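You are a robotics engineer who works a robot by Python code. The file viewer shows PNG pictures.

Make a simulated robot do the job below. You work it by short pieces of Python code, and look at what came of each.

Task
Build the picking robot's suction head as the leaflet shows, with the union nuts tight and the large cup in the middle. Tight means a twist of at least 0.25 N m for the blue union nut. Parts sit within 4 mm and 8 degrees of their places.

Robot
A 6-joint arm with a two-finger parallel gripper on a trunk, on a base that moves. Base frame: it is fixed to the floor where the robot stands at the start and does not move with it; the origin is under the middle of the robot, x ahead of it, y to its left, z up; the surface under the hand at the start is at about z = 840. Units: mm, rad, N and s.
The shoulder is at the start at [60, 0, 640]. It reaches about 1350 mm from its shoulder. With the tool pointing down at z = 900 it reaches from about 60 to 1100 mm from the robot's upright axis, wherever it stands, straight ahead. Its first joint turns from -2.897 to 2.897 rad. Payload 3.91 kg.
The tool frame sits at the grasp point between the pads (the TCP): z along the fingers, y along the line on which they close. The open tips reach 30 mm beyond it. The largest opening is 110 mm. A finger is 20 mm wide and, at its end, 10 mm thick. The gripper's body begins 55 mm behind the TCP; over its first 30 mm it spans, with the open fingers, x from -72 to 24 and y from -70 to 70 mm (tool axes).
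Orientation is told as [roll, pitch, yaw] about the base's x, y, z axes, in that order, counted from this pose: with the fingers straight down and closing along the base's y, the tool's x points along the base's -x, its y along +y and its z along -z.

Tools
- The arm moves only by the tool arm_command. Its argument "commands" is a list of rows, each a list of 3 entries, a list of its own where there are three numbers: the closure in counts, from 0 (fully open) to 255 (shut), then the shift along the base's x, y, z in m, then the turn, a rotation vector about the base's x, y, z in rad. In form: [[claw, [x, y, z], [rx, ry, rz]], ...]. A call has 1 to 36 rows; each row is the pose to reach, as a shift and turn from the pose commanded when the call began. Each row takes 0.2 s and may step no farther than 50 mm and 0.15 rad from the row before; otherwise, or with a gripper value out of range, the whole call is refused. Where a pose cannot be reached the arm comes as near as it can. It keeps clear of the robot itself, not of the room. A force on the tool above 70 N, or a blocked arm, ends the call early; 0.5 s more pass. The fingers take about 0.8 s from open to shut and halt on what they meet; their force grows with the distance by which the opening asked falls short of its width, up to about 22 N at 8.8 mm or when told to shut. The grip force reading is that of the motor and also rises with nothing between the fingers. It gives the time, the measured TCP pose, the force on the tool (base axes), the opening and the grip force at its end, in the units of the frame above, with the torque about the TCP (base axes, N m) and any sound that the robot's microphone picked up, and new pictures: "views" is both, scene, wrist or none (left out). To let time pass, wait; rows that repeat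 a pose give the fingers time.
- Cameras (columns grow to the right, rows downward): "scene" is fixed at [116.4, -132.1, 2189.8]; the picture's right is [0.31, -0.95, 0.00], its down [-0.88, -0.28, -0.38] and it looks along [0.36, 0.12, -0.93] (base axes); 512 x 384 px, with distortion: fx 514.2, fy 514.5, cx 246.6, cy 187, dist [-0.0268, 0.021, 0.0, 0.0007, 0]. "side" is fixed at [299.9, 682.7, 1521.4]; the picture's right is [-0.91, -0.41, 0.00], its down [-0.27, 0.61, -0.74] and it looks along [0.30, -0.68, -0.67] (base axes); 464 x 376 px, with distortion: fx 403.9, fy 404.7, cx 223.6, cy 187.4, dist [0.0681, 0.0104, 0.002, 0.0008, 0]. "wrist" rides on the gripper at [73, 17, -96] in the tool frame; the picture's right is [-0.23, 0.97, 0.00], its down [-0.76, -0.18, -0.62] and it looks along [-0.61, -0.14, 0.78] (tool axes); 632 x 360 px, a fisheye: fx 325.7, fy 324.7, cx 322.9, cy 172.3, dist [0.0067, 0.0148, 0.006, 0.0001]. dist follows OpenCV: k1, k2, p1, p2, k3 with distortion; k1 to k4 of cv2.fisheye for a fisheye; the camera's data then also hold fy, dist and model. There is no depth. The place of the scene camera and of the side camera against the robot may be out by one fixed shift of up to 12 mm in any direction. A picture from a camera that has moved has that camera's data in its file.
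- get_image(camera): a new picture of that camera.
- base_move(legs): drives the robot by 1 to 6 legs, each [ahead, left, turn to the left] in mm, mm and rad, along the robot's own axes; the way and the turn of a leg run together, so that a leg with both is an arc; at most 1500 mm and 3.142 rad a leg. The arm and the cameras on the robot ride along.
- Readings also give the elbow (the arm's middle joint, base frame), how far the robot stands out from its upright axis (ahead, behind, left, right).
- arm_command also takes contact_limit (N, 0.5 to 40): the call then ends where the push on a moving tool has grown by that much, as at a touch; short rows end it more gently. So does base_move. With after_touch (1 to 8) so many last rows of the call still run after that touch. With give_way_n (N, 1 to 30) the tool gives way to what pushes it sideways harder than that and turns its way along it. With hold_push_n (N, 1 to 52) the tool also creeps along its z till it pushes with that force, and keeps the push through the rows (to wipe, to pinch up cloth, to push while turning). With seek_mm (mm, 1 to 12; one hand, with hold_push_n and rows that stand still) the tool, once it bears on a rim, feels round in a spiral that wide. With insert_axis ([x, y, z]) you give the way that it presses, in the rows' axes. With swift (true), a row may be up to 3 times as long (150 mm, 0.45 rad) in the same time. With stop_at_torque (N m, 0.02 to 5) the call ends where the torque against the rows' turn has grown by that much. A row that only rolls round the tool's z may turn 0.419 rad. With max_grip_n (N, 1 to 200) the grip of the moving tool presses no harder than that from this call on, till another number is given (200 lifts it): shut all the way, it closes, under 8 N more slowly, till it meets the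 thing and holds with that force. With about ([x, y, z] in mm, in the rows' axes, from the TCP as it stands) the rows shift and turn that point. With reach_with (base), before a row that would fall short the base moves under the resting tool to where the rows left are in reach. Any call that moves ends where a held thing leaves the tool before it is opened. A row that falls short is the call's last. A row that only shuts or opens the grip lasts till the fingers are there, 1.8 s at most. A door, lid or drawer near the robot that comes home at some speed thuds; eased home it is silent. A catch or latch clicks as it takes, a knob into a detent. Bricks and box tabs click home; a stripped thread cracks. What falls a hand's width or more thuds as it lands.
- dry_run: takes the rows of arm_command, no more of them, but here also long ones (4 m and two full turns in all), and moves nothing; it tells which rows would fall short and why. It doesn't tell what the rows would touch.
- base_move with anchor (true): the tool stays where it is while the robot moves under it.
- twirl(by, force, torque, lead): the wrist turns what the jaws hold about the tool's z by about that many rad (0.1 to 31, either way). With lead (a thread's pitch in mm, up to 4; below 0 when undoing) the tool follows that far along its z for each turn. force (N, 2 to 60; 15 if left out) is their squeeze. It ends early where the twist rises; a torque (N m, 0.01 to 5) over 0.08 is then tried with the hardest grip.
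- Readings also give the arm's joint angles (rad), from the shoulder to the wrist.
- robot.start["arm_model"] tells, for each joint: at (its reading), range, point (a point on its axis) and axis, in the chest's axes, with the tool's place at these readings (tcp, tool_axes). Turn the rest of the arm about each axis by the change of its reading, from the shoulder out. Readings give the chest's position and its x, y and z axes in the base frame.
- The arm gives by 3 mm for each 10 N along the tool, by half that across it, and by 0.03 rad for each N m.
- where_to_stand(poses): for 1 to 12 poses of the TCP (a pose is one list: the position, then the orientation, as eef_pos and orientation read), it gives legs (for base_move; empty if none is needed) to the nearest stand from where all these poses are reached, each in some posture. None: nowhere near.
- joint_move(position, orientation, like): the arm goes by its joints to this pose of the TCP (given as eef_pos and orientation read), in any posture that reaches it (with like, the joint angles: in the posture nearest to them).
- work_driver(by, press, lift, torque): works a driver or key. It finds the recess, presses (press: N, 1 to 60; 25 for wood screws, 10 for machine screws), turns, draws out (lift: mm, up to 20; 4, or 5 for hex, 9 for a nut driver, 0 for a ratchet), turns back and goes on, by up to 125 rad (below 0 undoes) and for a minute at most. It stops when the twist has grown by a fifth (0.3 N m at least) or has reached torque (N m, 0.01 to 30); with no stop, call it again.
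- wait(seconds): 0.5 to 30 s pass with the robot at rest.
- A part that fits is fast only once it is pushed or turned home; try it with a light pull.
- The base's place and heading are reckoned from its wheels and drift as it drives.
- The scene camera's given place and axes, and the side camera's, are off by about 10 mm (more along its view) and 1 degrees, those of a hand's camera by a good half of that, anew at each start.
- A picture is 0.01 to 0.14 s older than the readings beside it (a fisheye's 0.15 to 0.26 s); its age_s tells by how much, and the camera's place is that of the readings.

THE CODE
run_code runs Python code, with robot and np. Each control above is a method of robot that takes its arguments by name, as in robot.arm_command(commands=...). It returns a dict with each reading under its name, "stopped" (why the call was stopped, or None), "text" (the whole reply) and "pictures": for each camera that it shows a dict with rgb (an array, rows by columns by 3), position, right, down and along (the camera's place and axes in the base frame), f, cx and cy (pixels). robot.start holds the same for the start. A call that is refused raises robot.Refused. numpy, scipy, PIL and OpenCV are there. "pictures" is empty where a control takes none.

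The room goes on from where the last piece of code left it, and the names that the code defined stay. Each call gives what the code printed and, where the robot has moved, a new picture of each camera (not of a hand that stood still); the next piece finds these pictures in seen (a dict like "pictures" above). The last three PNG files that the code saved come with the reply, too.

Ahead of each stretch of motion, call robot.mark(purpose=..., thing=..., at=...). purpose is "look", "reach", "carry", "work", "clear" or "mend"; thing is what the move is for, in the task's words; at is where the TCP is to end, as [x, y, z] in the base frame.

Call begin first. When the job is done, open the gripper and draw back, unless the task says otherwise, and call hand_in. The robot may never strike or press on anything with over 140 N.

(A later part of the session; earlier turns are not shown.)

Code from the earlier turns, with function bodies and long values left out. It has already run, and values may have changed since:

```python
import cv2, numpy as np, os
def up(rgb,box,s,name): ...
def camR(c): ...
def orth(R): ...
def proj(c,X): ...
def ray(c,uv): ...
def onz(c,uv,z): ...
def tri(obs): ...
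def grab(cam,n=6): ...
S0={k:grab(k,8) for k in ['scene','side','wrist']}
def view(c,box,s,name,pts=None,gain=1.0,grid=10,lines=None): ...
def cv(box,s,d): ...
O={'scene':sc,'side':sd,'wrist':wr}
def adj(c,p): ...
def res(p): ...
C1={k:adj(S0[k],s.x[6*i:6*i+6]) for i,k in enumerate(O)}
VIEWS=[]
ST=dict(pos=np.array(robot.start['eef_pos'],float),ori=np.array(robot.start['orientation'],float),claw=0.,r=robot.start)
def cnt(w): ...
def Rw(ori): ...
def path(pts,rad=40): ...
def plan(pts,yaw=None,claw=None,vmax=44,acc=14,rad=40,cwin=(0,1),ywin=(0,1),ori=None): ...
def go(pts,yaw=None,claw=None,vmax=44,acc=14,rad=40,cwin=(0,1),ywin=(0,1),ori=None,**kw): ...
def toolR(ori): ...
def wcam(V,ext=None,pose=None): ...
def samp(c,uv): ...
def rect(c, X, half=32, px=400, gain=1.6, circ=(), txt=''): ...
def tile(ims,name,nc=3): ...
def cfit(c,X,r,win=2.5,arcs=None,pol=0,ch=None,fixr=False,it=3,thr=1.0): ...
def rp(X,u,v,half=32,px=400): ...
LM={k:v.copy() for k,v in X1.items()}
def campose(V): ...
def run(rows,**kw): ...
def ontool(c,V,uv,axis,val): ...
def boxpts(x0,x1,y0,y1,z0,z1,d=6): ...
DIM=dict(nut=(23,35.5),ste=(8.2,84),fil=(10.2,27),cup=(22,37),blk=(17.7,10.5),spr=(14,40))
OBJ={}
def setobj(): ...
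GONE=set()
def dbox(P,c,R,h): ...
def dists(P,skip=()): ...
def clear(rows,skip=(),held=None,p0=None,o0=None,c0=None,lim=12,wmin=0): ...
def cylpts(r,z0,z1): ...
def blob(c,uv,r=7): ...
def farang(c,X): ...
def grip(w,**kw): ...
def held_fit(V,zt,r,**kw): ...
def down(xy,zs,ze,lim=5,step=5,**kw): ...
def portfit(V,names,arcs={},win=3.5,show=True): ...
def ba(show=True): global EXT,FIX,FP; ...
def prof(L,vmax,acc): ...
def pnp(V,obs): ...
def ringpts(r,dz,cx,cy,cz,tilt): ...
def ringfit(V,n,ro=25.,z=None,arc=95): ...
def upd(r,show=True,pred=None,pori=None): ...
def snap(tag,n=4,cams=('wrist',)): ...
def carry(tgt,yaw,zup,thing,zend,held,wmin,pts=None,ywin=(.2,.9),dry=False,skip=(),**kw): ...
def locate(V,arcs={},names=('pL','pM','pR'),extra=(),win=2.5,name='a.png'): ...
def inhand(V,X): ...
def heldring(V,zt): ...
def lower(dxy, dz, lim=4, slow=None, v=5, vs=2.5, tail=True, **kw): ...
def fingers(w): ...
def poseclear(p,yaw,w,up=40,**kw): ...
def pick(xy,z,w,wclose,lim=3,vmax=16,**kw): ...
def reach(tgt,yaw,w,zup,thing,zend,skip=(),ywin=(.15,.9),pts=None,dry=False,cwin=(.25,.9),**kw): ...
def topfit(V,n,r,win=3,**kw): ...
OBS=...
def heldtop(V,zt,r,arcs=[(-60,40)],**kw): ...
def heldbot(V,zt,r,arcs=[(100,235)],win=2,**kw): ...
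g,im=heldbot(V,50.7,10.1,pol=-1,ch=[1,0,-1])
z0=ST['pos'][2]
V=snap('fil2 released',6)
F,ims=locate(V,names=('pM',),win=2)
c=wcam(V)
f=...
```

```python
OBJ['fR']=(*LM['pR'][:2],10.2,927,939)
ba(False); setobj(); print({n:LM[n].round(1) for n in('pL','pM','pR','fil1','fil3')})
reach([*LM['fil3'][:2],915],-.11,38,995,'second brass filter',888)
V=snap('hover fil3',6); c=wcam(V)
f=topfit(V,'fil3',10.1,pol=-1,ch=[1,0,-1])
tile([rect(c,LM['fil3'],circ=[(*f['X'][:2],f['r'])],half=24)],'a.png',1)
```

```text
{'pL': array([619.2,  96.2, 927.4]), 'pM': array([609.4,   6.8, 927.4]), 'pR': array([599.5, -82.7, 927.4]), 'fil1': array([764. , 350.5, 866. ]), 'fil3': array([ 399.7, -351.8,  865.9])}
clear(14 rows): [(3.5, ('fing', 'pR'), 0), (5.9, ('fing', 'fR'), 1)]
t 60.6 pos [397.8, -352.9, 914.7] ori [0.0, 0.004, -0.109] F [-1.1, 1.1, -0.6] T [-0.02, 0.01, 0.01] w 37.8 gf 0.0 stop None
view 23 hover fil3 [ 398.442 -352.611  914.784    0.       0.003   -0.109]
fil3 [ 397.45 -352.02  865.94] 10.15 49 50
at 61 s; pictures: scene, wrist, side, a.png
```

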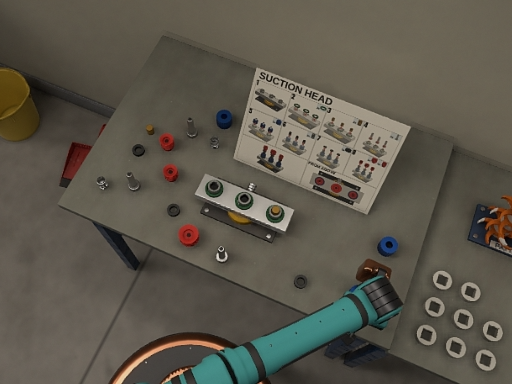

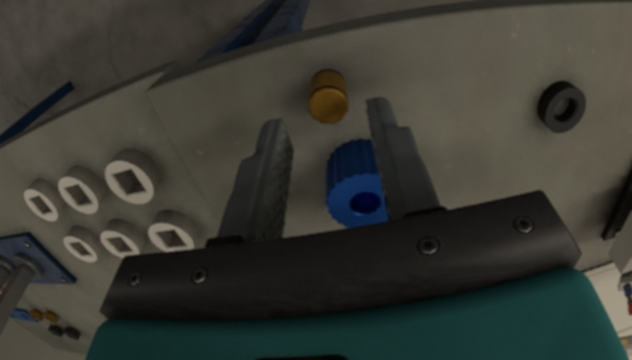

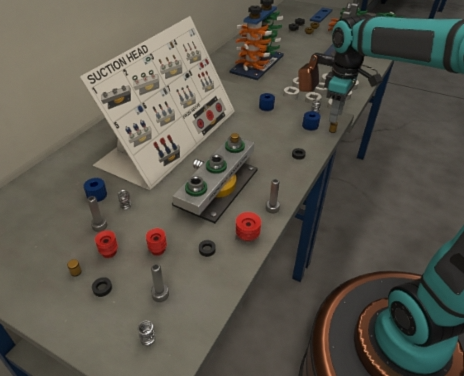

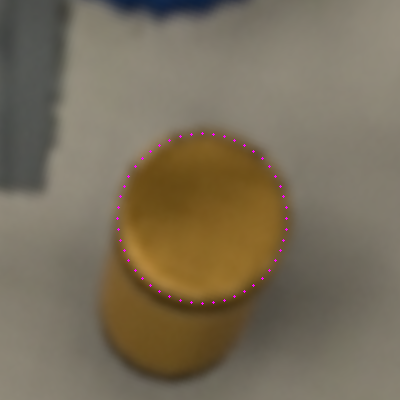

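```python
OBS+=[(23,'fil3',f['uv'],.4),(23,'nut2',np.array([365.5,203.5]),1.)]
ST['pos']=V['pose'][:3].copy()
ok=pick(f['X'][:2],889,30,11,lim=None); ZG=ST['act'][2]
GONE.add('fil3'); setobj()
if ok and 18<ST['r']['grip_width']<22:
    p=ST['pos']; tg=[LM['pM'][0],LM['pM'][1],988]
    carry(tg,-.11,1003,'brass filter to middle port',961,cylpts(10,22,52),20,pts=[[p[0],p[1],950],[520,-130,1010],[tg[0]-8,tg[1]-10,1008],tg])
    V=snap('fil3 over pM',6)
    F,ims=locate(V,names=('pL',),win=2); c=wcam(V)
    f=cfit(c,LM['pM'],16.6,arcs=[(110,230)],win=1.5,fixr=True); print('pM near arc',f['X']-LM['pM'],f['n'],f['N'])
    f2=cfit(c,LM['pR'],16.6,arcs=[(-10,200)],win=1.5,fixr=True); print('pR arc',f2['X']-LM['pR'],f2['n'],f2['N'])
    print('port in hand',inhand(V,LM['pM']),inhand(V,f['X']))
    g,im1=heldtop(V,ZG-866,10.1,pol=-1,ch=[1,0,-1],arcs=[(-90,70)])
    g,im=heldbot(V,ZG-839.5,10.1,pol=-1,ch=[1,0,-1])
    tile(ims+[rect(c,LM['pM'],circ=[(*f['X'][:2],16.6)]),rect(c,LM['pR'],circ=[(*f2['X'][:2],16.6)]),im],'a.png',4)
```

```text
t 61.8 pos [397.7, -352.3, 889.0] ori [0.005, -0.003, -0.11] F [0.3, 1.2, -0.5] T [0.02, -0.03, 0.03] w 30.6 gf 0.1 stop None
t 62.4 pos [397.3, -352.2, 888.9] ori [-0.002, -0.003, -0.111] F [0.3, -0.8, 1.2] T [-0.01, 0.02, 0.02] w 19.5 gf 19.8 stop None
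    {'mean force': [-0.05, 0.04, 0.01]}
clear(16 rows): [(2.7, ('held', 'table'), 0), (8.6, ('held', 'pM'), 15)]
t 66.0 pos [608.5, 6.7, 988.3] ori [0.002, 0.002, -0.112] F [-0.4, 0.0, -0.4] T [-0.01, -0.04, -0.01] w 19.5 gf 20.0 stop None
view 24 fil3 over pM [609.209   7.121 988.02    0.003   0.002  -0.111]
pL [-0.62 -1.44  0.  ] 16.73 80 90
pose [609.706   8.456 988.211   0.003   0.002  -0.111] d [ 0.498  1.335  0.191  0.    -0.    -0.   ] res [0.1 0. ]
pM near arc [-0.10036594  0.60194661  0.        ] 18 30
pR arc [-0.06793455  1.40233625  0.        ] 45 53
port in hand [  0.01826221  -1.88532724 -60.79924181] [ -0.14834036  -1.29825656 -60.80139716]
held [  1.59  -0.4  -22.96] 27 40
held bottom [  1.58  -0.47 -49.46] 34 34
at 66 s; pictures: scene, wrist, side, a.png
```

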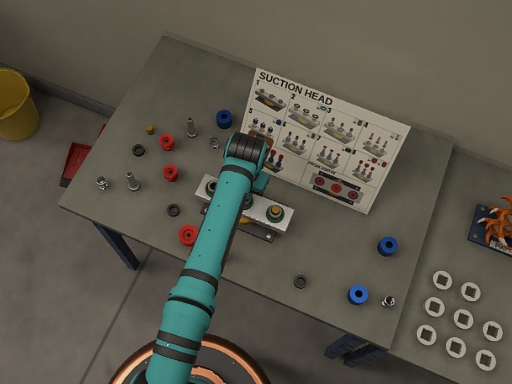

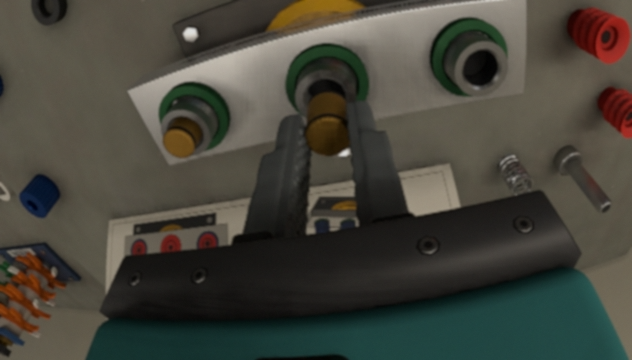

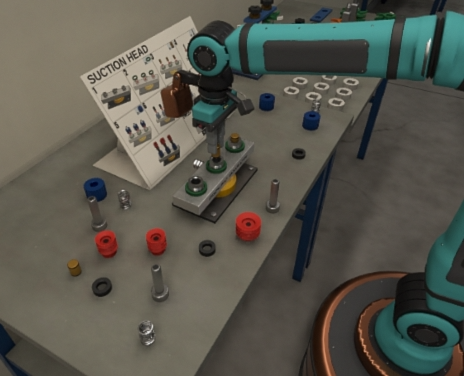

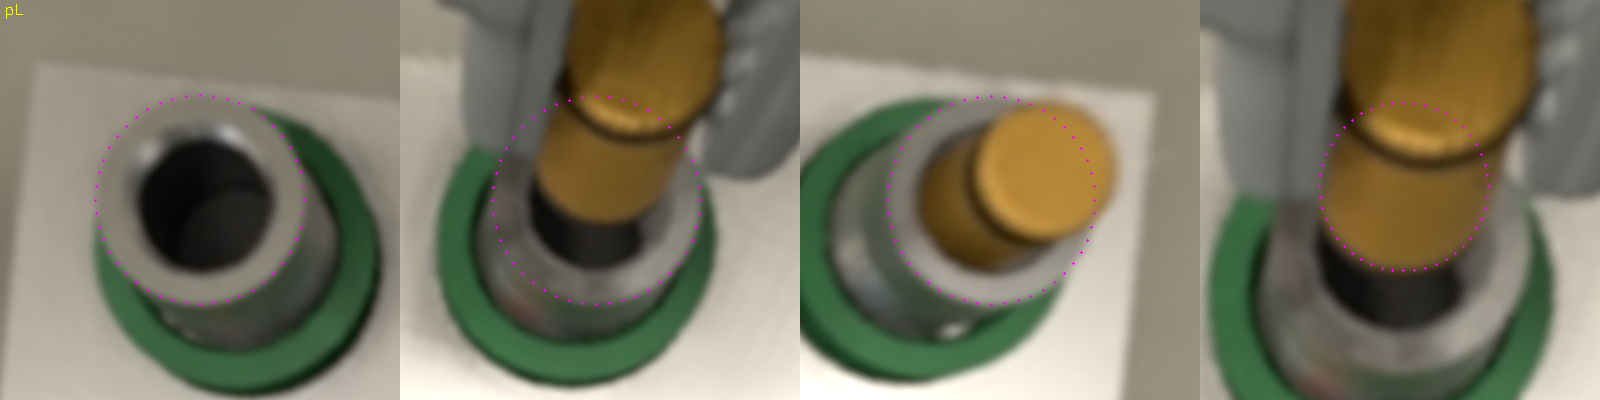

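```python
pnp(V,[(LM['pL'],F['pL']['uv'],.4),(LM['pM'],f['uv'],.7),(LM['pR'],f2['uv'],.5)]); ST['pos']=V['pose'][:3].copy()
ph=inhand(V,LM['pM']); print(ph)
z0=ST['pos'][2]
r=lower(ph[:2]-[1.2,-.4],z0-959.5,lim=4,slow=(8,12),vs=3)
print('went',z0-ST['act'][2])
if ST['act'][2]<963:
    robot.mark(purpose='clear',thing='brass filter',at=[609,7,961]); grip(38)
V=snap('fil3 released',6); c=wcam(V)
view(c,(120,20,540,260),2,'a.png',gain=1.4,grid=20)
```

```text
pose [609.27    8.04  989.283   0.003   0.002  -0.111] d [-0.437 -0.416  1.073 -0.     0.     0.   ] res [ 0.2 -0.2  0.1  0.1 -0.3  0.3]
[  0.40929874  -1.40533254 -61.87287239]
t 68.3 pos [608.2, 6.6, 961.2] ori [0.004, 0.002, -0.111] F [-0.3, 0.6, 1.2] T [0.06, 0.0, -0.01] w 19.5 gf 19.4 stop stopped in row 8: the force on the tool changed by as much as was asked; the commanded pose now lies on the row's line, as far along as the tool got
went 28.08342832958749
t 69.0 pos [608.3, 6.2, 961.1] ori [0.004, 0.002, -0.113] F [-0.6, 0.3, 0.1] T [-0.01, 0.01, -0.03] w 37.8 gf 0.0 stop None
    {'mean force': [-0.53, 0.63, 0.34]}
view 25 fil3 released [608.257   6.42  960.822   0.004   0.001  -0.112]
at 69 s; pictures: scene, wrist, side, a.png
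```

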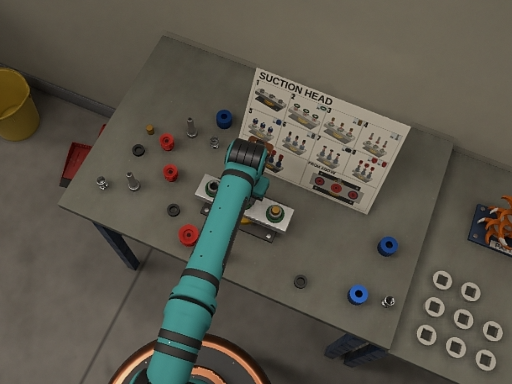

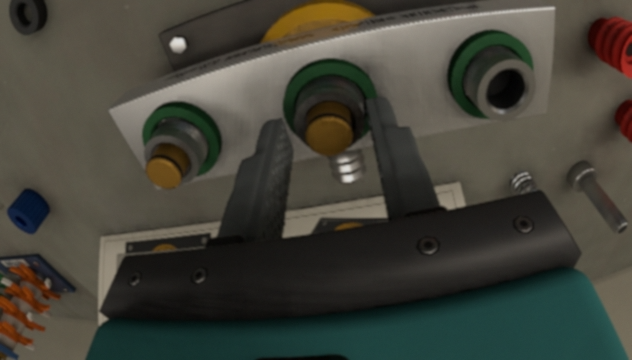

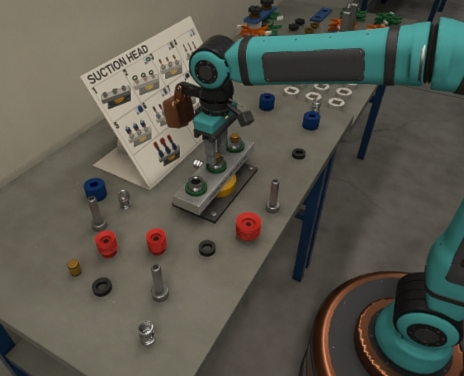

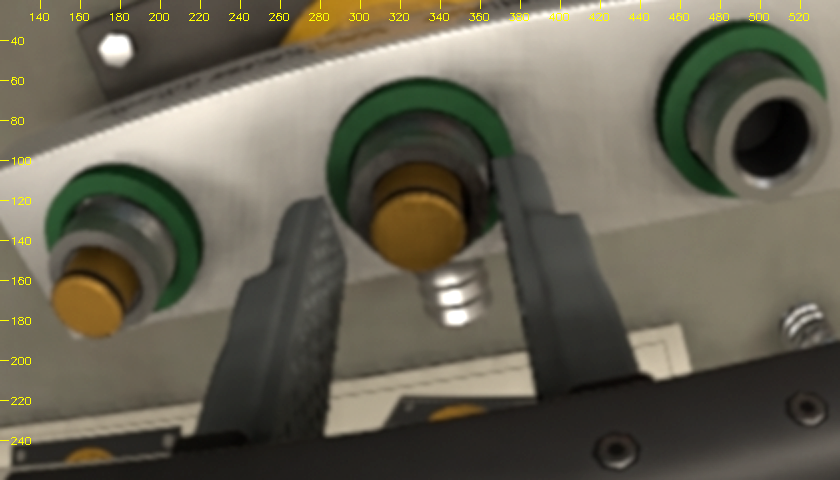

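```python
OBJ['fM']=(*LM['pM'][:2],10.2,927,939)
p=ST['pos']; t=LM['fil1']
reach([*t[:2],915],0.15,38,995,'third brass filter',889,pts=[[p[0],p[1],998],[t[0]-40,t[1]-20,965],[t[0],t[1],915]])
V=snap('hover fil1',6); c=wcam(V)
f=topfit(V,'fil1',10.1,pol=-1,ch=[1,0,-1],win=5)
tile([rect(c,LM['fil1'],circ=[(*f['X'][:2],f['r'])],half=24),rect(c,LM['cupA']),rect(c,LM['blk1'])],'a.png',3)
```

```text
clear(15 rows): [(4.2, ('fing', 'pM'), 0), (6.8, ('fing', 'fM'), 1)]
t 72.8 pos [764.8, 350.5, 914.3] ori [-0.001, -0.007, 0.149] F [-0.2, 0.4, -0.4] T [0.01, 0.01, 0.03] w 37.8 gf 0.1 stop None
view 26 hover fil1 [764.75  351.06  914.919  -0.001  -0.007   0.149]
fil1 [765.59 350.91 865.95] 10.27 50 50
at 73 s; pictures: scene, wrist, side, a.png
```

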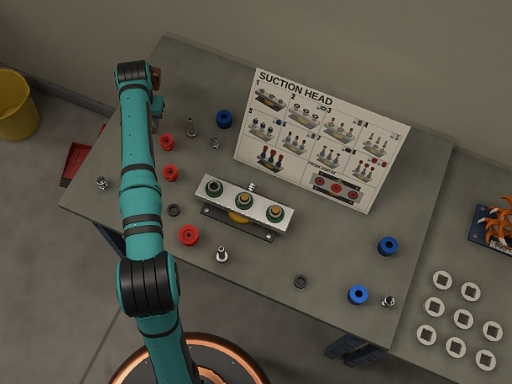

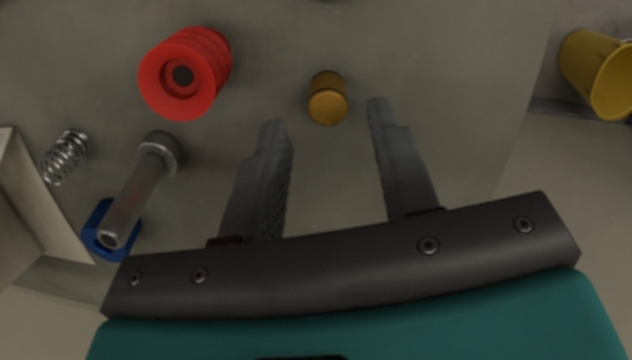

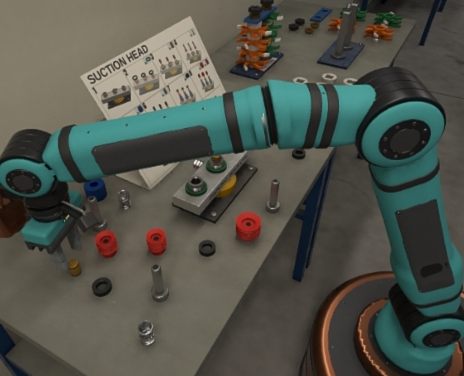

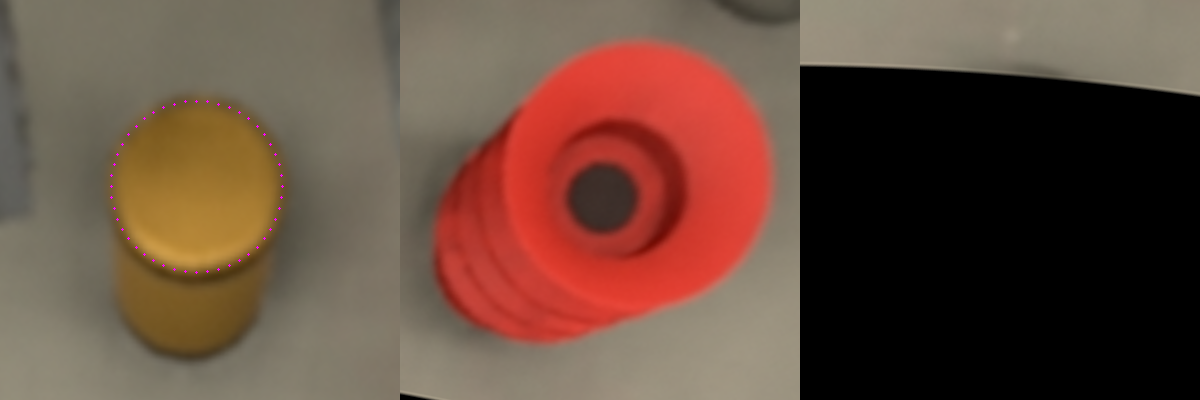

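```python
DIM['cup']=(22,50); setobj()
OBS+=[(26,'fil1',f['uv'],.4),(26,'cupA',np.array([182.7,75.3]),.8),(26,'stemA',np.array([107,240.5]),1.)]
ST['pos']=V['pose'][:3].copy()
ok=pick(f['X'][:2]+[-.3,0],888.5,30,11,lim=None); ZG=ST['act'][2]
GONE.add('fil1'); setobj()
if ok and 18<ST['r']['grip_width']<22:
    p=ST['pos']; tg=[LM['pL'][0],LM['pL'][1],988]
    carry(tg,-.11,1003,'brass filter to left port',961,cylpts(10,22,52),20,pts=[[p[0],p[1],985],[tg[0]+12,tg[1]+22,1008],tg])
    V=snap('fil1 over pL',6); c=wcam(V)
    f=cfit(c,LM['pL'],16.6,arcs=[(110,230)],win=2,fixr=True); print('near arc',f['X']-LM['pL'],f['n'],f['N'])
    f2=cfit(c,LM['pM'],16.6,arcs=[(-10,200)],win=2,fixr=True); print('pM arc',f2['X']-LM['pM'],f2['n'],f2['N'])
    f3=cfit(c,LM['pR'],16.6,arcs=[(10,180)],win=2,fixr=True); print('pR arc',f3['X']-LM['pR'],f3['n'],f3['N'])
    g,im1=heldtop(V,ZG-866,10.1,pol=-1,ch=[1,0,-1],arcs=[(-90,70)])
    g,im=heldbot(V,ZG-839.5,10.1,pol=-1,ch=[1,0,-1])
    tile([rect(c,LM[n],circ=[(*q['X'][:2],16.6)]) for n,q in(('pL',f),('pM',f2),('pR',f3))]+[im],'a.png',4)
```

```text
t 74.1 pos [765.8, 350.7, 889.3] ori [-0.003, -0.005, 0.149] F [1.0, 0.6, 0.1] T [0.01, 0.03, 0.02] w 30.5 gf 0.0 stop None
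t 74.7 pos [766.0, 350.9, 889.0] ori [-0.003, -0.002, 0.15] F [-0.4, 0.5, 1.0] T [-0.04, -0.03, 0.02] w 19.8 gf 19.8 stop None
    {'mean force': [0.18, -0.12, 0.63]}
clear(14 rows): [(2.5, ('held', 'table'), 0), (8.6, ('held', 'pL'), 13)]
t 76.5 pos [728.5, 285.0, 988.8] ori [-0.001, -0.001, 0.061] F [0.7, 1.0, 0.1] T [-0.07, 0.06, -0.01] w 10.5 gf 0.1 stop stopped in row 7: the held thing left the tool; the commanded pose is now the measured one
view 27 fil1 over pL [728.5   285.412 988.572  -0.001   0.001   0.061]
Traceback (most recent call last):
  File "code44", line 11, in <module>
    f=cfit(c,LM['pL'],16.6,arcs=[(110,230)],win=2,fixr=True); print('near arc',f['X']-LM['pL'],f['n'],f['N'])
                                                                               ~^^^^^
TypeError: 'NoneType' object is not subscriptable
at 77 s; pictures: scene, wrist, side
```

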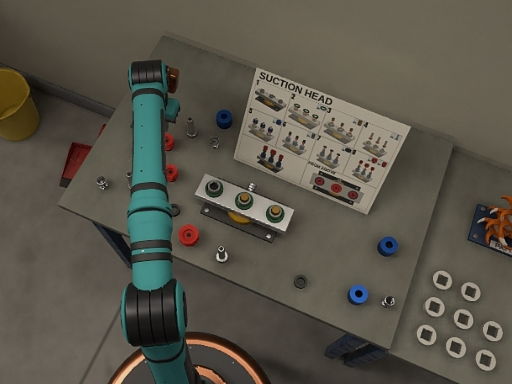

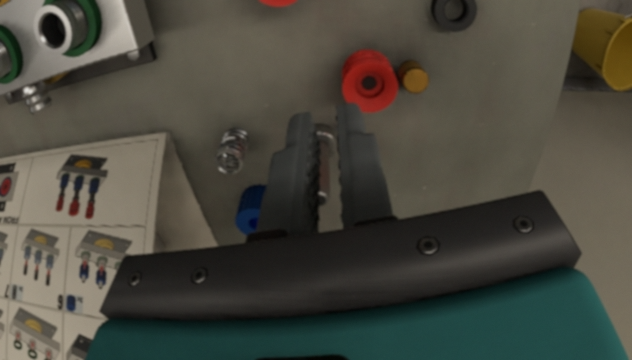

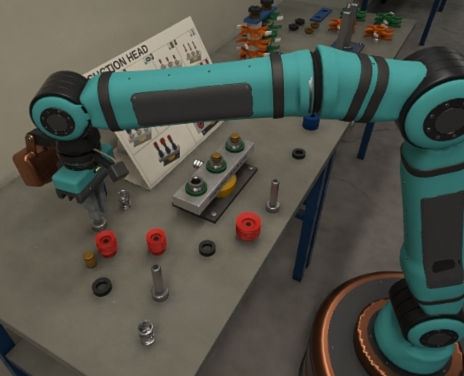

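```python
print(ST['r']['text'])
V=snap('after drop',6,('wrist','side')); c=wcam(V)
X=onz(c,(415,81),866)[0]; print(X); LM['fil1']=X
f=topfit(V,'fil1',10.1,pol=-1,ch=[1,0,-1],win=3)
print(tri([(c,f['uv']),(C1['side'],np.array([88.7,255.3]))]))
tile([rect(c,X,half=50,px=500),rect(c,LM['cupA'],half=50,px=500)],'a.png',2)
a=view(V['side'],(60,220,140,300),7,None,pts=proj(C1['side'],[LM['cupA'],X])); b=view(S0['side'],(60,220,140,300),7,None,pts=proj(C1['side'],[LM['cupA']]))
tile([a,b],'b.png',2)
view(c,(240,30,460,240),4,'c.png',gain=1.5)
```

```text
time_s: 76.5
eef_pos: [728.5, 285.0, 988.8]
orientation: [-0.001, -0.001, 0.061]
ft_force: [0.7, 1.0, 0.1]
torque: [-0.07, 0.06, -0.01]
grip_width: 10.5
grasp_force: 0.1
joint angles: [-0.403, 0.213, 0.0, 1.463, 0.0, 1.461, 0.34]
elbow: [216.1, 66.6, 1212.3]
joints allow a turn about the tool's z of: [2.618, -3.316]
robot x, y, heading: [-2.0, -2.9, 0.004]
stands out: [850.0, 304.0, 344.0, 305.0]
chest position: [63.7, 1.6, 640.2]
chest axes: [[1.0, -0.0002, -0.0055], [0.0002, 1.0, -0.0026], [0.0055, 0.0026, 1.0]]
stopped in row 7: the held thing left the tool; the commanded pose is now the measured one
view 28 after drop [728.5   285.412 988.572  -0.001   0.001   0.061]
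[753.74091837 347.40654137 866.        ]
fil1 [753.74 347.98 866.  ] 9.56 49 50
(array([734.35377739, 339.33437887, 895.37576411]), [array([-3.6, -8.3]), array([-3. , -1.1])])
at 77 s; pictures: a.png, b.png, c.png
```

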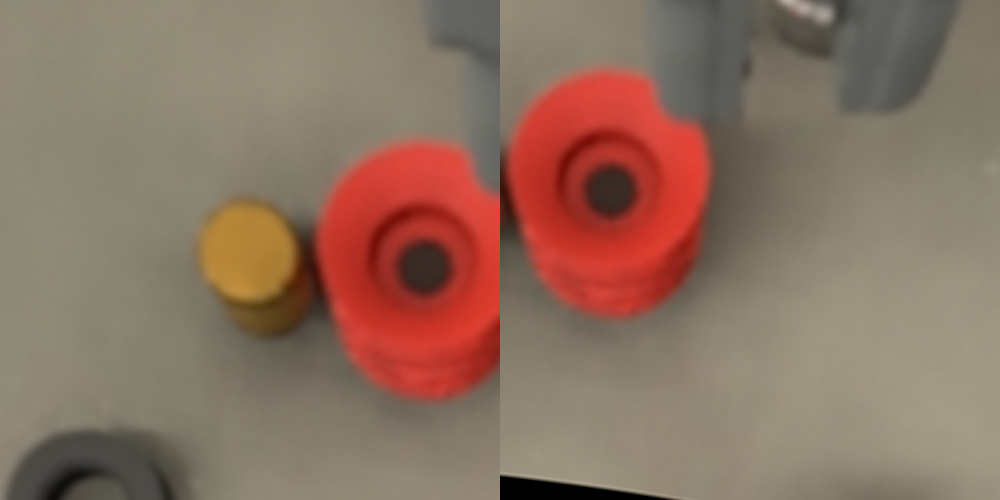

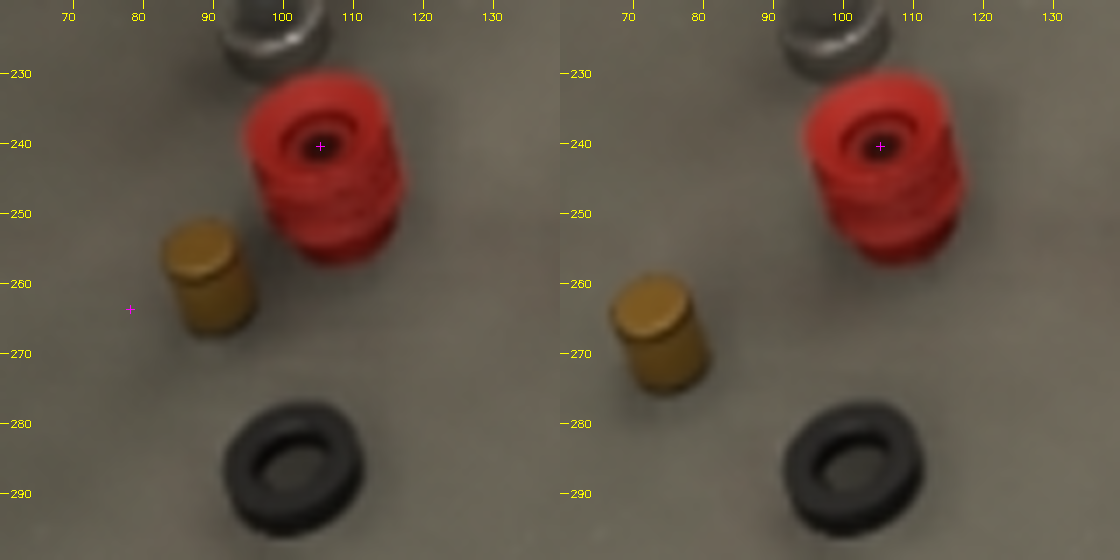

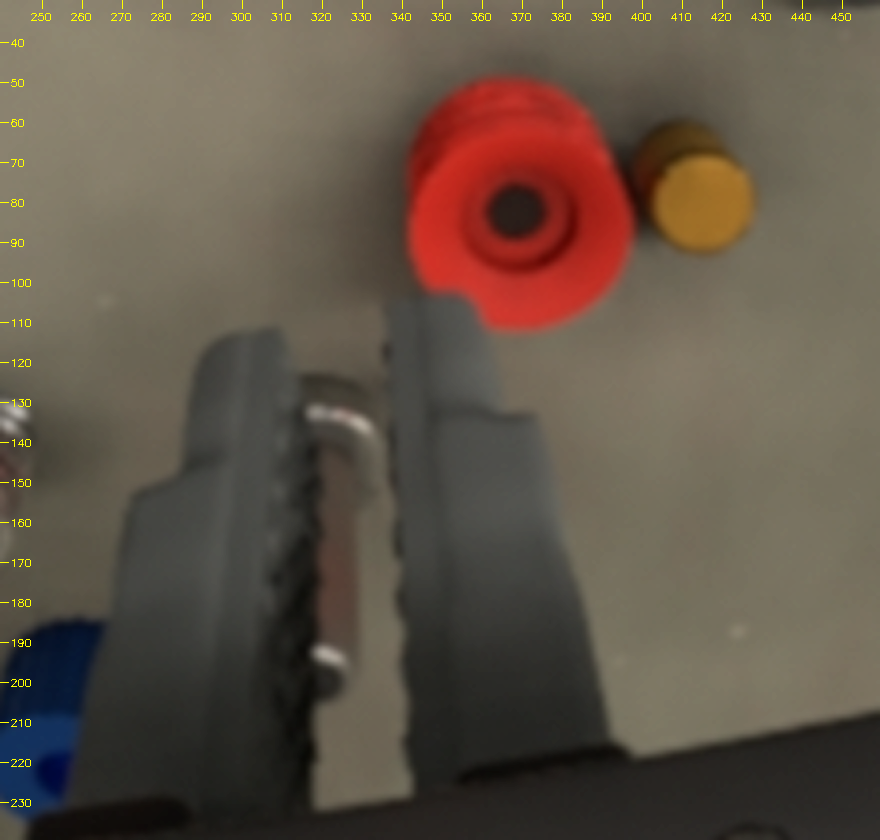

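```python
o0=onz(C1['side'],O['side']['fil1'],866)[0]; X=onz(C1['side'],(88.6,254.6),866)[0]; print(o0,X)
LM['fil1b']=X+np.array([765.6,350.9,866])-o0; print(LM['fil1b'],LM['cupA'])
LM['fil1']=np.array([765.6,350.9,866.]); setobj()
t=LM['fil1b']
for y in(1.,1.15,1.3,1.45): print(y); poseclear([*t[:2],888],y,34,skip=('fil1b',),lim=25)
ST['ori']=np.array([0,0,.061])
rows=plan([[t[0],t[1],960],[t[0],t[1],925]],yaw=1.3,claw=cnt(34),ywin=(0,.85)); clear(rows,lim=20)
print(robot.dry_run(commands=rows)['text'])
```

```text
[764.1600762  350.48113819 866.        ] [749.179281   321.39080686 866.        ]
[750.6192048  321.80966867 866.        ] [734.19176538 283.99885582 875.66285619]
1.0
clear(2 rows): [(10.4, ('fing', 'cupA'), 0), (18.3, ('fing', 'table'), 1)]
1.15
clear(2 rows): [(13.3, ('fing', 'cupA'), 0), (18.3, ('fing', 'table'), 1)]
1.3
clear(2 rows): [(10.8, ('fing', 'cupA'), 0), (18.3, ('fing', 'table'), 1), (24.7, ('fing', 'blk1'), 1)]
1.45
clear(2 rows): [(8.0, ('fing', 'cupA'), 0), (18.3, ('fing', 'table'), 1)]
clear(20 rows): [(12.1, ('fing', 'cupA'), 19)]
every row is in reach
at 77 s; pictures: scene, wrist, side
```

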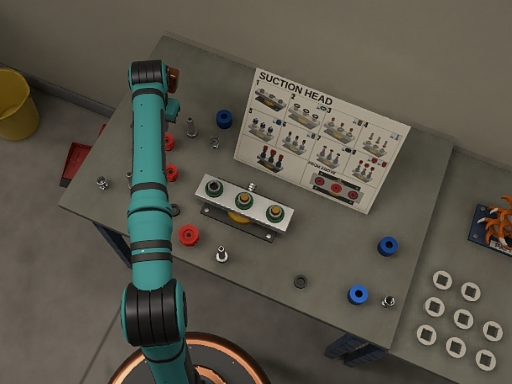

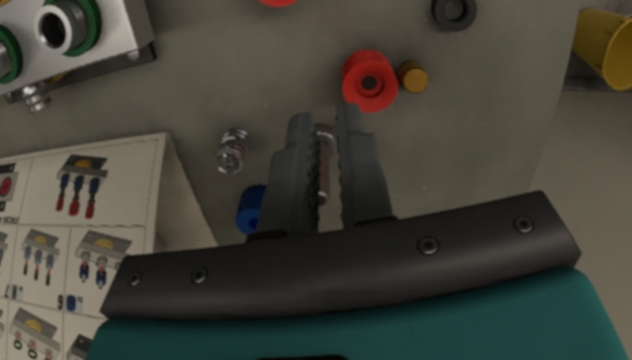

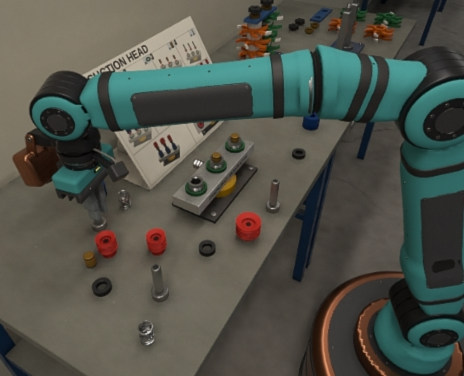

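```python
robot.mark(purpose='mend',thing='dropped brass filter',at=[float(t[0]),float(t[1]),888])
go([[t[0],t[1],955],[t[0],t[1],922]],yaw=1.1,claw=cnt(34),ywin=(0,.95))
V=snap('hover fil1b',6); c=wcam(V)
f=topfit(V,'fil1b',10.1,pol=-1,ch=[1,0,-1],win=5)
tile([rect(c,LM['fil1b'],circ=[(*f['X'][:2],f['r'])],half=32),rect(c,LM['cupA']+[0,0,9])],'a.png',2)
```

```text
t 80.5 pos [747.7, 320.4, 924.3] ori [0.0, -0.004, 1.105] F [-0.6, 0.5, -0.3] T [-0.02, 0.01, 0.0] w 33.8 gf 0.0 stop None
view 29 hover fil1b [748.953 321.237 923.396   0.     -0.004   1.106]
fil1b [747.86 324.51 866.  ] 10.22 50 50
at 80 s; pictures: scene, wrist, side, a.png
```

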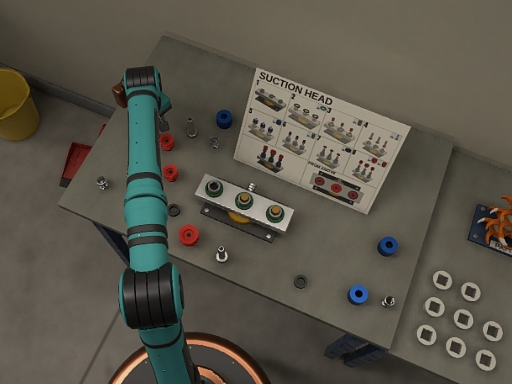

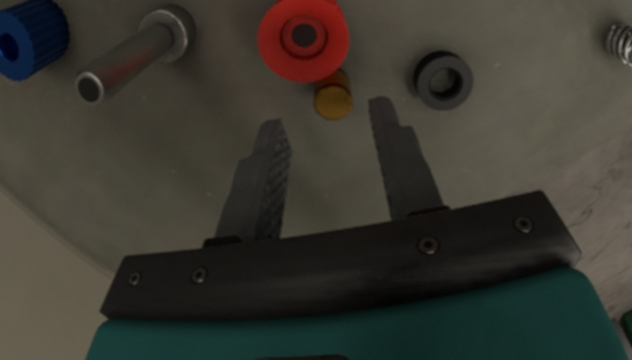

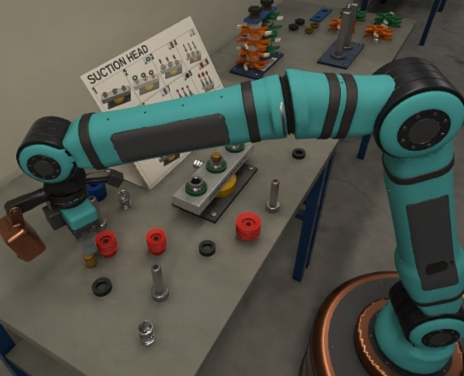

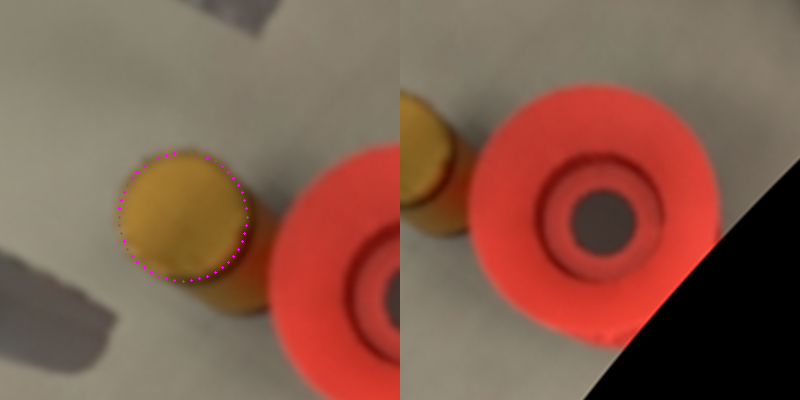

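```python
OBS+=[(29,'cupA',np.array([304.3,34.5]),.8),(29,'stemA',np.array([89.5,91.]),1.),(29,'blk1',np.array([442.8,82.5]),1.2),(29,'nut1',np.array([7,46.]),1.5)]
ST['pos']=V['pose'][:3].copy()
ok=pick(f['X'][:2],886.5,30,0,lim=None); ZG=ST['act'][2]
V=snap('grip fil1b',3); g,im0=heldtop(V,ZG-866,10.1,pol=-1,ch=[1,0,-1],arcs=[(-90,70)])
GONE.add('fil1b'); setobj()
if ok and 18<ST['r']['grip_width']<22:
    p=ST['pos']; tg=[LM['pL'][0],LM['pL'][1],986]
    r=carry(tg,-.11,1003,'brass filter to left port',960,cylpts(10,20,50),20,pts=[[p[0],p[1],985],[tg[0]+12,tg[1]+22,1006],tg],vmax=32,acc=8,rad=30,ywin=(.22,.92))
    V=snap('fil1 over pL',6); c=wcam(V)
    if not r['stopped']:
        f=cfit(c,LM['pL'],16.6,arcs=[(110,230)],win=2,fixr=True); print('near arc',f['X']-LM['pL'],f['n'],f['N'])
        f2=cfit(c,LM['pM'],16.6,arcs=[(-10,200)],win=2,fixr=True); print('pM arc',f2['X']-LM['pM'],f2['n'],f2['N'])
        f3=cfit(c,LM['pR'],16.6,arcs=[(10,180)],win=2,fixr=True); print('pR arc',f3['X']-LM['pR'],f3['n'],f3['N'])
        g,im1=heldtop(V,ZG-866,10.1,pol=-1,ch=[1,0,-1],arcs=[(-90,70)])
        g,im=heldbot(V,ZG-839.5,10.1,pol=-1,ch=[1,0,-1])
        tile([rect(c,LM[n],circ=[(*q['X'][:2],16.6)]) for n,q in(('pL',f),('pM',f2),('pR',f3))]+[im],'a.png',4)
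```

```text
t 81.9 pos [747.9, 323.6, 887.6] ori [0.0, -0.003, 1.105] F [0.1, 0.0, -0.7] T [-0.01, -0.01, 0.0] w 30.7 gf 0.0 stop None
t 82.5 pos [748.2, 323.7, 886.8] ori [0.001, 0.0, 1.104] F [0.3, -0.9, 0.9] T [0.0, 0.02, -0.04] w 19.3 gf 22.4 stop None
    {'mean force': [0.23, 0.27, 0.56]}
view 30 grip fil1b [748.251 325.067 886.505   0.001   0.      1.105]
held [  0.73  -0.32 -20.86] 36 40
clear(24 rows): [(0.8, ('held', 'table'), 0), (8.6, ('held', 'pL'), 23), (10.2, ('fing', 'cupA'), 0), (10.4, ('held', 'cupA'), 0)]
t 87.8 pos [619.1, 96.3, 985.9] ori [-0.002, -0.006, -0.102] F [0.1, -0.7, -0.7] T [0.01, 0.0, -0.02] w 19.3 gf 22.6 stop None
view 31 fil1 over pL [619.304  96.414 986.213  -0.002  -0.006  -0.102]
near arc [-0.5516936  -0.26147073  0.        ] 21 30
pM arc [-0.61506579  0.36123739  0.        ] 46 53
pR arc [-0.58851202  0.10858723  0.        ] 18 43
held [  0.49  -0.37 -20.86] 37 40
held bottom [  0.27  -0.44 -47.36] 34 34
at 88 s; pictures: scene, wrist, side, a.png
```

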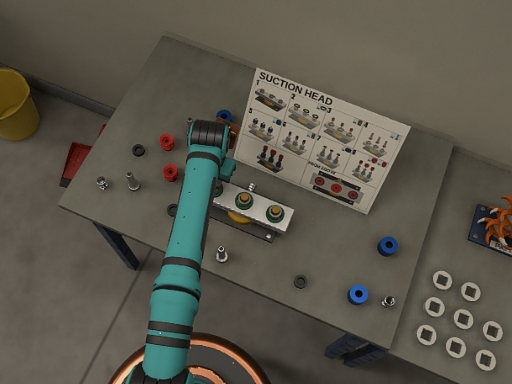

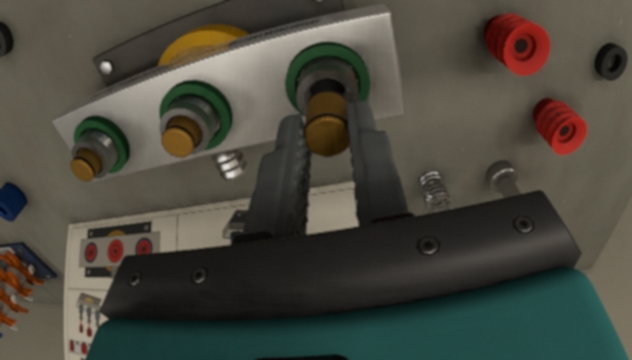

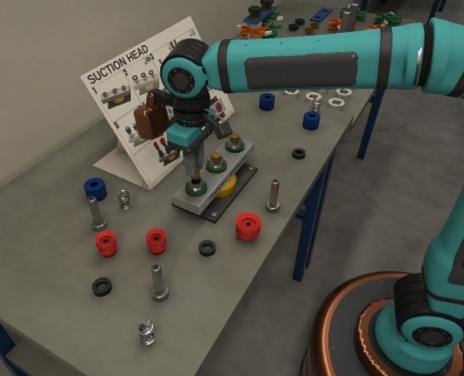

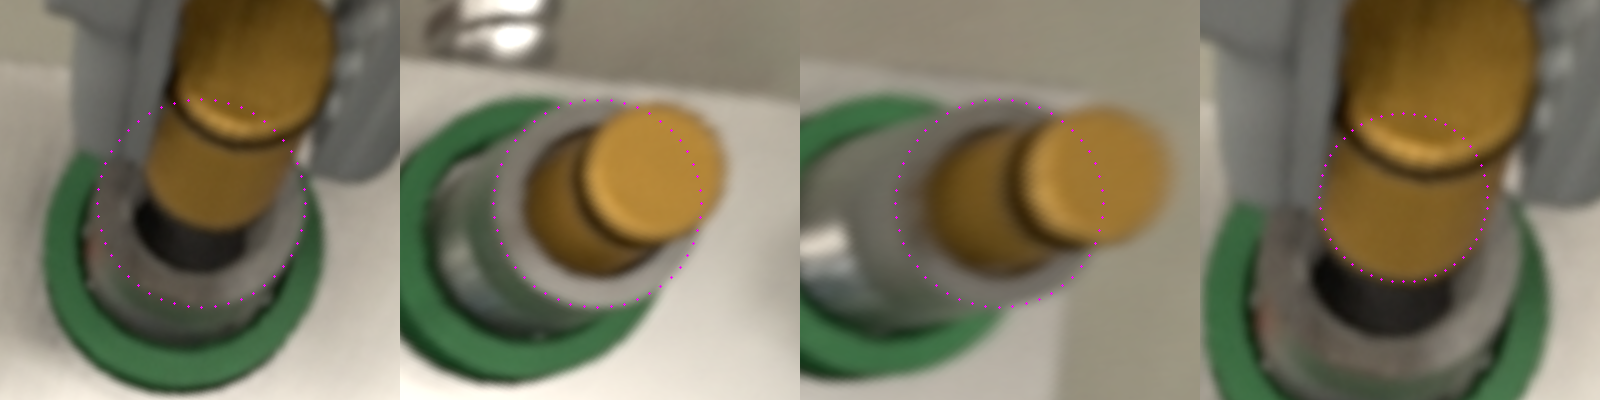

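```python
pnp(V,[(LM['pL'],f['uv'],.6),(LM['pM'],f2['uv'],.5),(LM['scrNR'],np.array([106.3,67.7]),1.)]); ST['pos']=V['pose'][:3].copy()
ph=inhand(V,LM['pL']); print(ph)
OBS+=[(31,'pL',f['uv'],.7),(31,'pM',f2['uv'],.5),(31,'scrNR',np.array([106.3,67.7]),1.),(31,'cupB',np.array([521.5,46.3]),1.),(31,'cupA',np.array([566,131.]),1.),(31,'blk1',np.array([613,62.5]),1.2)]
z0=ST['pos'][2]
robot.mark(purpose='carry',thing='brass filter to left port',at=[619,96,960])
r=lower(ph[:2]-[.2,-.4],z0-959.5,lim=4,slow=(8,12),vs=3)
print('went',z0-ST['act'][2])
if ST['act'][2]<963:
    robot.mark(purpose='clear',thing='brass filter',at=[619,96,960]); grip(38)
V=snap('fil1 released',6); c=wcam(V)
view(c,(20,20,440,260),2,'a.png',gain=1.4,grid=20)
ba(); setobj()
```

```text
pose [619.577  96.701 986.876  -0.002  -0.005  -0.102] d [ 0.273  0.288  0.663 -0.     0.    -0.   ] res [ 0.3 -0.1 -0.2  0.4 -0.2 -0.5]
[ -0.59748813  -0.40568862 -59.50584846]
t 89.6 pos [618.2, 96.8, 959.1] ori [-0.002, -0.006, -0.102] F [0.8, -0.2, 2.6] T [0.02, 0.04, 0.05] w 19.3 gf 21.7 stop None
went 27.775857691347483
t 90.5 pos [618.3, 97.4, 958.2] ori [0.0, -0.006, -0.103] F [1.1, 0.5, -0.7] T [-0.01, -0.01, -0.05] w 37.5 gf 0.0 stop None
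    {'mean force': [-0.13, -0.01, 1.6]}
view 32 fil1 released [618.521  97.346 958.229  -0.     -0.005  -0.103]
rms 0.52 EXT [ 1.9333  0.3496 -5.3801  0.0006  0.0142 -0.0054] sd [0.5087 0.2686 1.013  0.0023 0.0014 0.0011] FP [ 9.4  29.87  0.4 ]
v 0 [-0.5157 -0.2594  0.8631  0.0003 -0.0002 -0.0009] [ 629.062 -124.016 1094.58     0.       0.001    0.   ]
v 1 [-0.0768 -0.2517 -1.3058 -0.0012  0.001  -0.0008] [ 482.914 -114.133  934.799    0.004    0.001    0.   ]
v 2 [-0.1217 -0.0455 -0.6     0.0002 -0.     -0.0002] [ 480.026 -118.331  879.537    0.016   -0.049   -0.004]
v 3 [ 0.6933 -0.154  -0.4784  0.0005 -0.      0.0048] [ 481.412 -117.485  875.677    0.      -0.001   -0.545]
v 4 [-0.1743  0.4632  0.2348  0.0002 -0.     -0.0002] [ 479.599 -117.404  870.22    -0.001    0.004   -0.549]
v 5 [-2.5704 -3.2851  0.1828 -0.0025  0.0002 -0.0005] [604.543   3.843 982.526  -0.      0.001  -0.115]
v 6 [-0.1286 -0.098  -0.2855  0.0004 -0.0005 -0.    ] [611.184  10.039 959.429   0.003   0.     -0.115]
v 8 [ 0.4526 -0.4312  0.8678 -0.0002 -0.      0.0001] [608.93    7.935 938.911   0.     -0.004  -0.115]
v 9 [-0.059   1.0324 -0.969   0.0005 -0.0002  0.0001] [608.735   7.892 935.725   0.002  -0.003  -0.115]
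v 10 [ 0.1447  0.0157  0.0621  0.     -0.0001  0.    ] [ 568.325 -255.52   901.508   -0.003    0.002   -0.107]
v 12 [-0.1623  0.1396  0.5613 -0.0003  0.0002 -0.0003] [618.347  96.44  967.517  -0.     -0.001  -0.106]
v 13 [-0.9247 -0.3054 -0.1565 -0.0006  0.0006  0.0003] [618.756  96.957 935.438  -0.      0.001  -0.107]
v 14 [ 0.031   0.0156 -0.1343 -0.      0.0001  0.0002] [ 726.8   -414.078  905.667   -0.001    0.004   -1.049]
v 15 [-0.1355  0.1524  0.028  -0.      0.     -0.0001] [ 727.757 -416.19   870.681   -0.005   -0.      -1.049]
v 16 [ 0.0827  0.5553  0.0613  0.0001 -0.0002  0.0008] [599.017 -82.639 968.014   0.003   0.004  -0.11 ]
v 17 [ 0.2649 -0.7903  0.2671 -0.0003  0.0001  0.0003] [598.629 -82.632 936.214   0.001   0.002  -0.11 ]
v 18 [-0.3314  0.0596 -0.03   -0.      0.0002 -0.0004] [ 481.086 -261.295  915.324   -0.002   -0.001   -0.11 ]
v 23 [ 1.5411  0.0427  0.444   0.0001 -0.0003 -0.0001] [ 399.475 -352.924  915.139    0.       0.003   -0.109]
v 26 [-0.6192 -0.005  -1.1852  0.0004  0.0003  0.0001] [764.441 351.288 913.706  -0.001  -0.006   0.149]
v 29 [ 1.0422 -0.173  -0.0946 -0.     -0.0004 -0.0001] [749.312 320.834 923.875   0.     -0.004   1.106]
v 31 [ 0.1736  0.0868  0.4221 -0.0001  0.0001 -0.0001] [619.503  96.594 986.727  -0.002  -0.005  -0.102]
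{'blk1': [693.1, 362.2, 848.4], 'blk2': [546.7, 196.3, 848.4], 'blk3': [457.5, -199.8, 848.4], 'cupA': [733.1, 284.6, 876.3], 'cupB': [642.8, 238.3, 876.2], 'cupL': [481.5, 124.9, 875.2], 'fil1': [764.7, 351.2, 865.8], 'fil2': [480.6, -260.9, 865.8], 'fil3': [398.9, -352.4, 865.7], 'lfL': [753.4, 86.4, 844.7], 'lfR': [699.1, -331.0, 844.7], 'mFL': [656.7, 137.2, 902.9], 'mFR': [628.5, -130.5, 902.9], 'mNL': [590.4, 143.8, 902.9], 'mNR': [561.4, -122.0, 902.9], 'nut1': [863.7, 149.8, 875.0], 'nut2': [464.0, -351.8, 875.0], 'nut3': [619.0, -401.8, 875.0], 'or1': [480.7, -117.6, 843.6], 'or2': [567.9, -256.2, 843.6], 'or3': [728.7, -416.4, 843.6], 'pL': [618.9, 96.3, 927.8], 'pM': [609.1, 6.9, 927.8], 'pR': [599.2, -82.6, 927.8], 'scrNL': [572.9, 106.7, 851.7], 'scrNR': [552.1, -82.5, 851.8], 'spkA': [471.0, -66.8, 836.2], 'spr1': [556.9, 415.9, 879.5], 'spr2': [779.5, 152.4, 876.2], 'stemA': [796.6, 230.9, 923.6], 'stemB': [582.6, 330.1, 923.6], 'stemC': [457.9, 23.1, 923.5]}
at 90 s; pictures: scene, wrist, side, a.png
```

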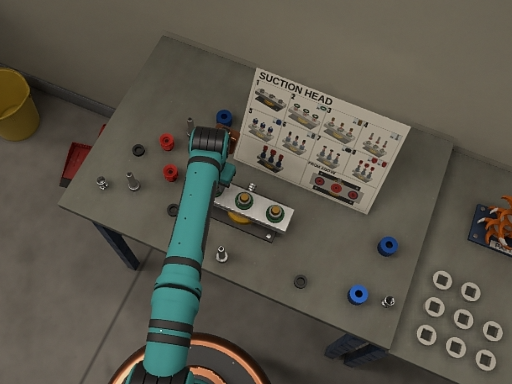

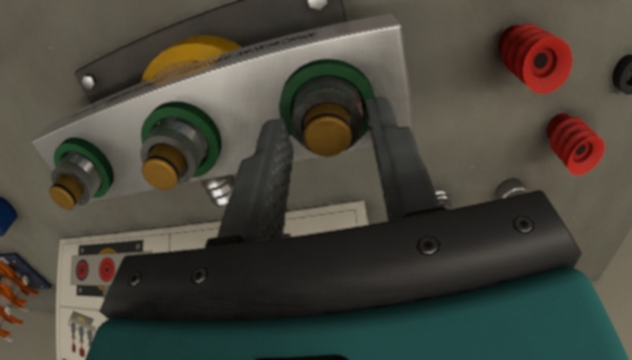

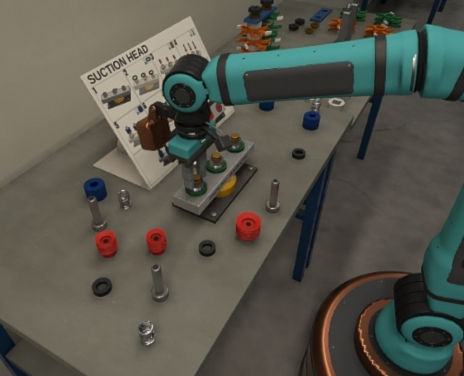

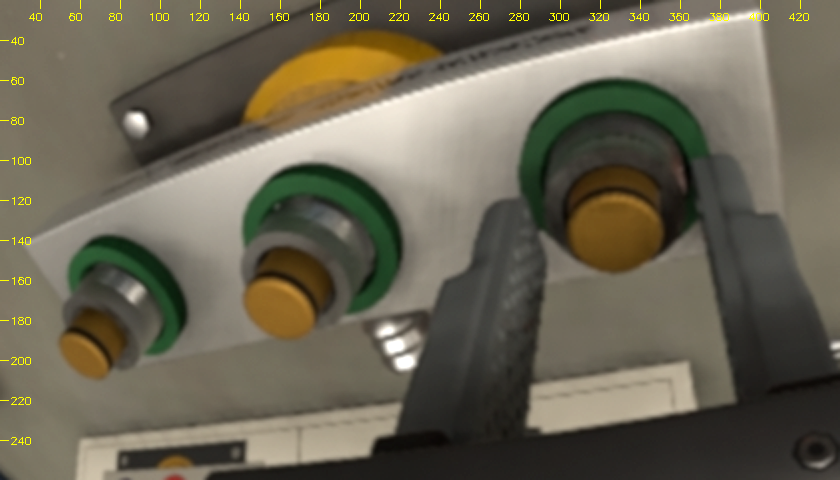

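```python
OBJ['fL']=(*LM['pL'][:2],10.2,927,939); DIM['ste']=(8.2,86.5); DIM['nut']=(23,38); DIM['spr']=(14,43); setobj()
ST['pos']=VIEWS[32]['pose'][:3].copy(); ST['loaded']=False
p=ST['pos']; t=LM['stemC']
reach([*t[:2],965],-.11,38,995,'stem',916,pts=[[p[0],p[1],998],[t[0]+15,t[1]+7,988],[t[0],t[1],965]])
V=snap('hover stemC',6); c=wcam(V)
tile([rect(c,LM['stemC'],half=24,px=500),rect(c,[*LM['stemC'][:2],852],half=24,px=500),rect(c,[*LM['stemC'][:2],837],half=24,px=500)],'a.png',3)
```

```text
clear(10 rows): [(1.5, ('fing', 'pL'), 0), (7.8, ('fing', 'fL'), 0)]
t 93.3 pos [457.4, 22.1, 965.7] ori [0.0, -0.004, -0.103] F [-0.3, -0.2, 0.0] T [0.02, -0.01, 0.02] w 37.5 gf 0.1 stop None
view 33 hover stemC [457.761  22.645 965.197  -0.     -0.004  -0.103]
at 93 s; pictures: scene, wrist, side, a.png
```

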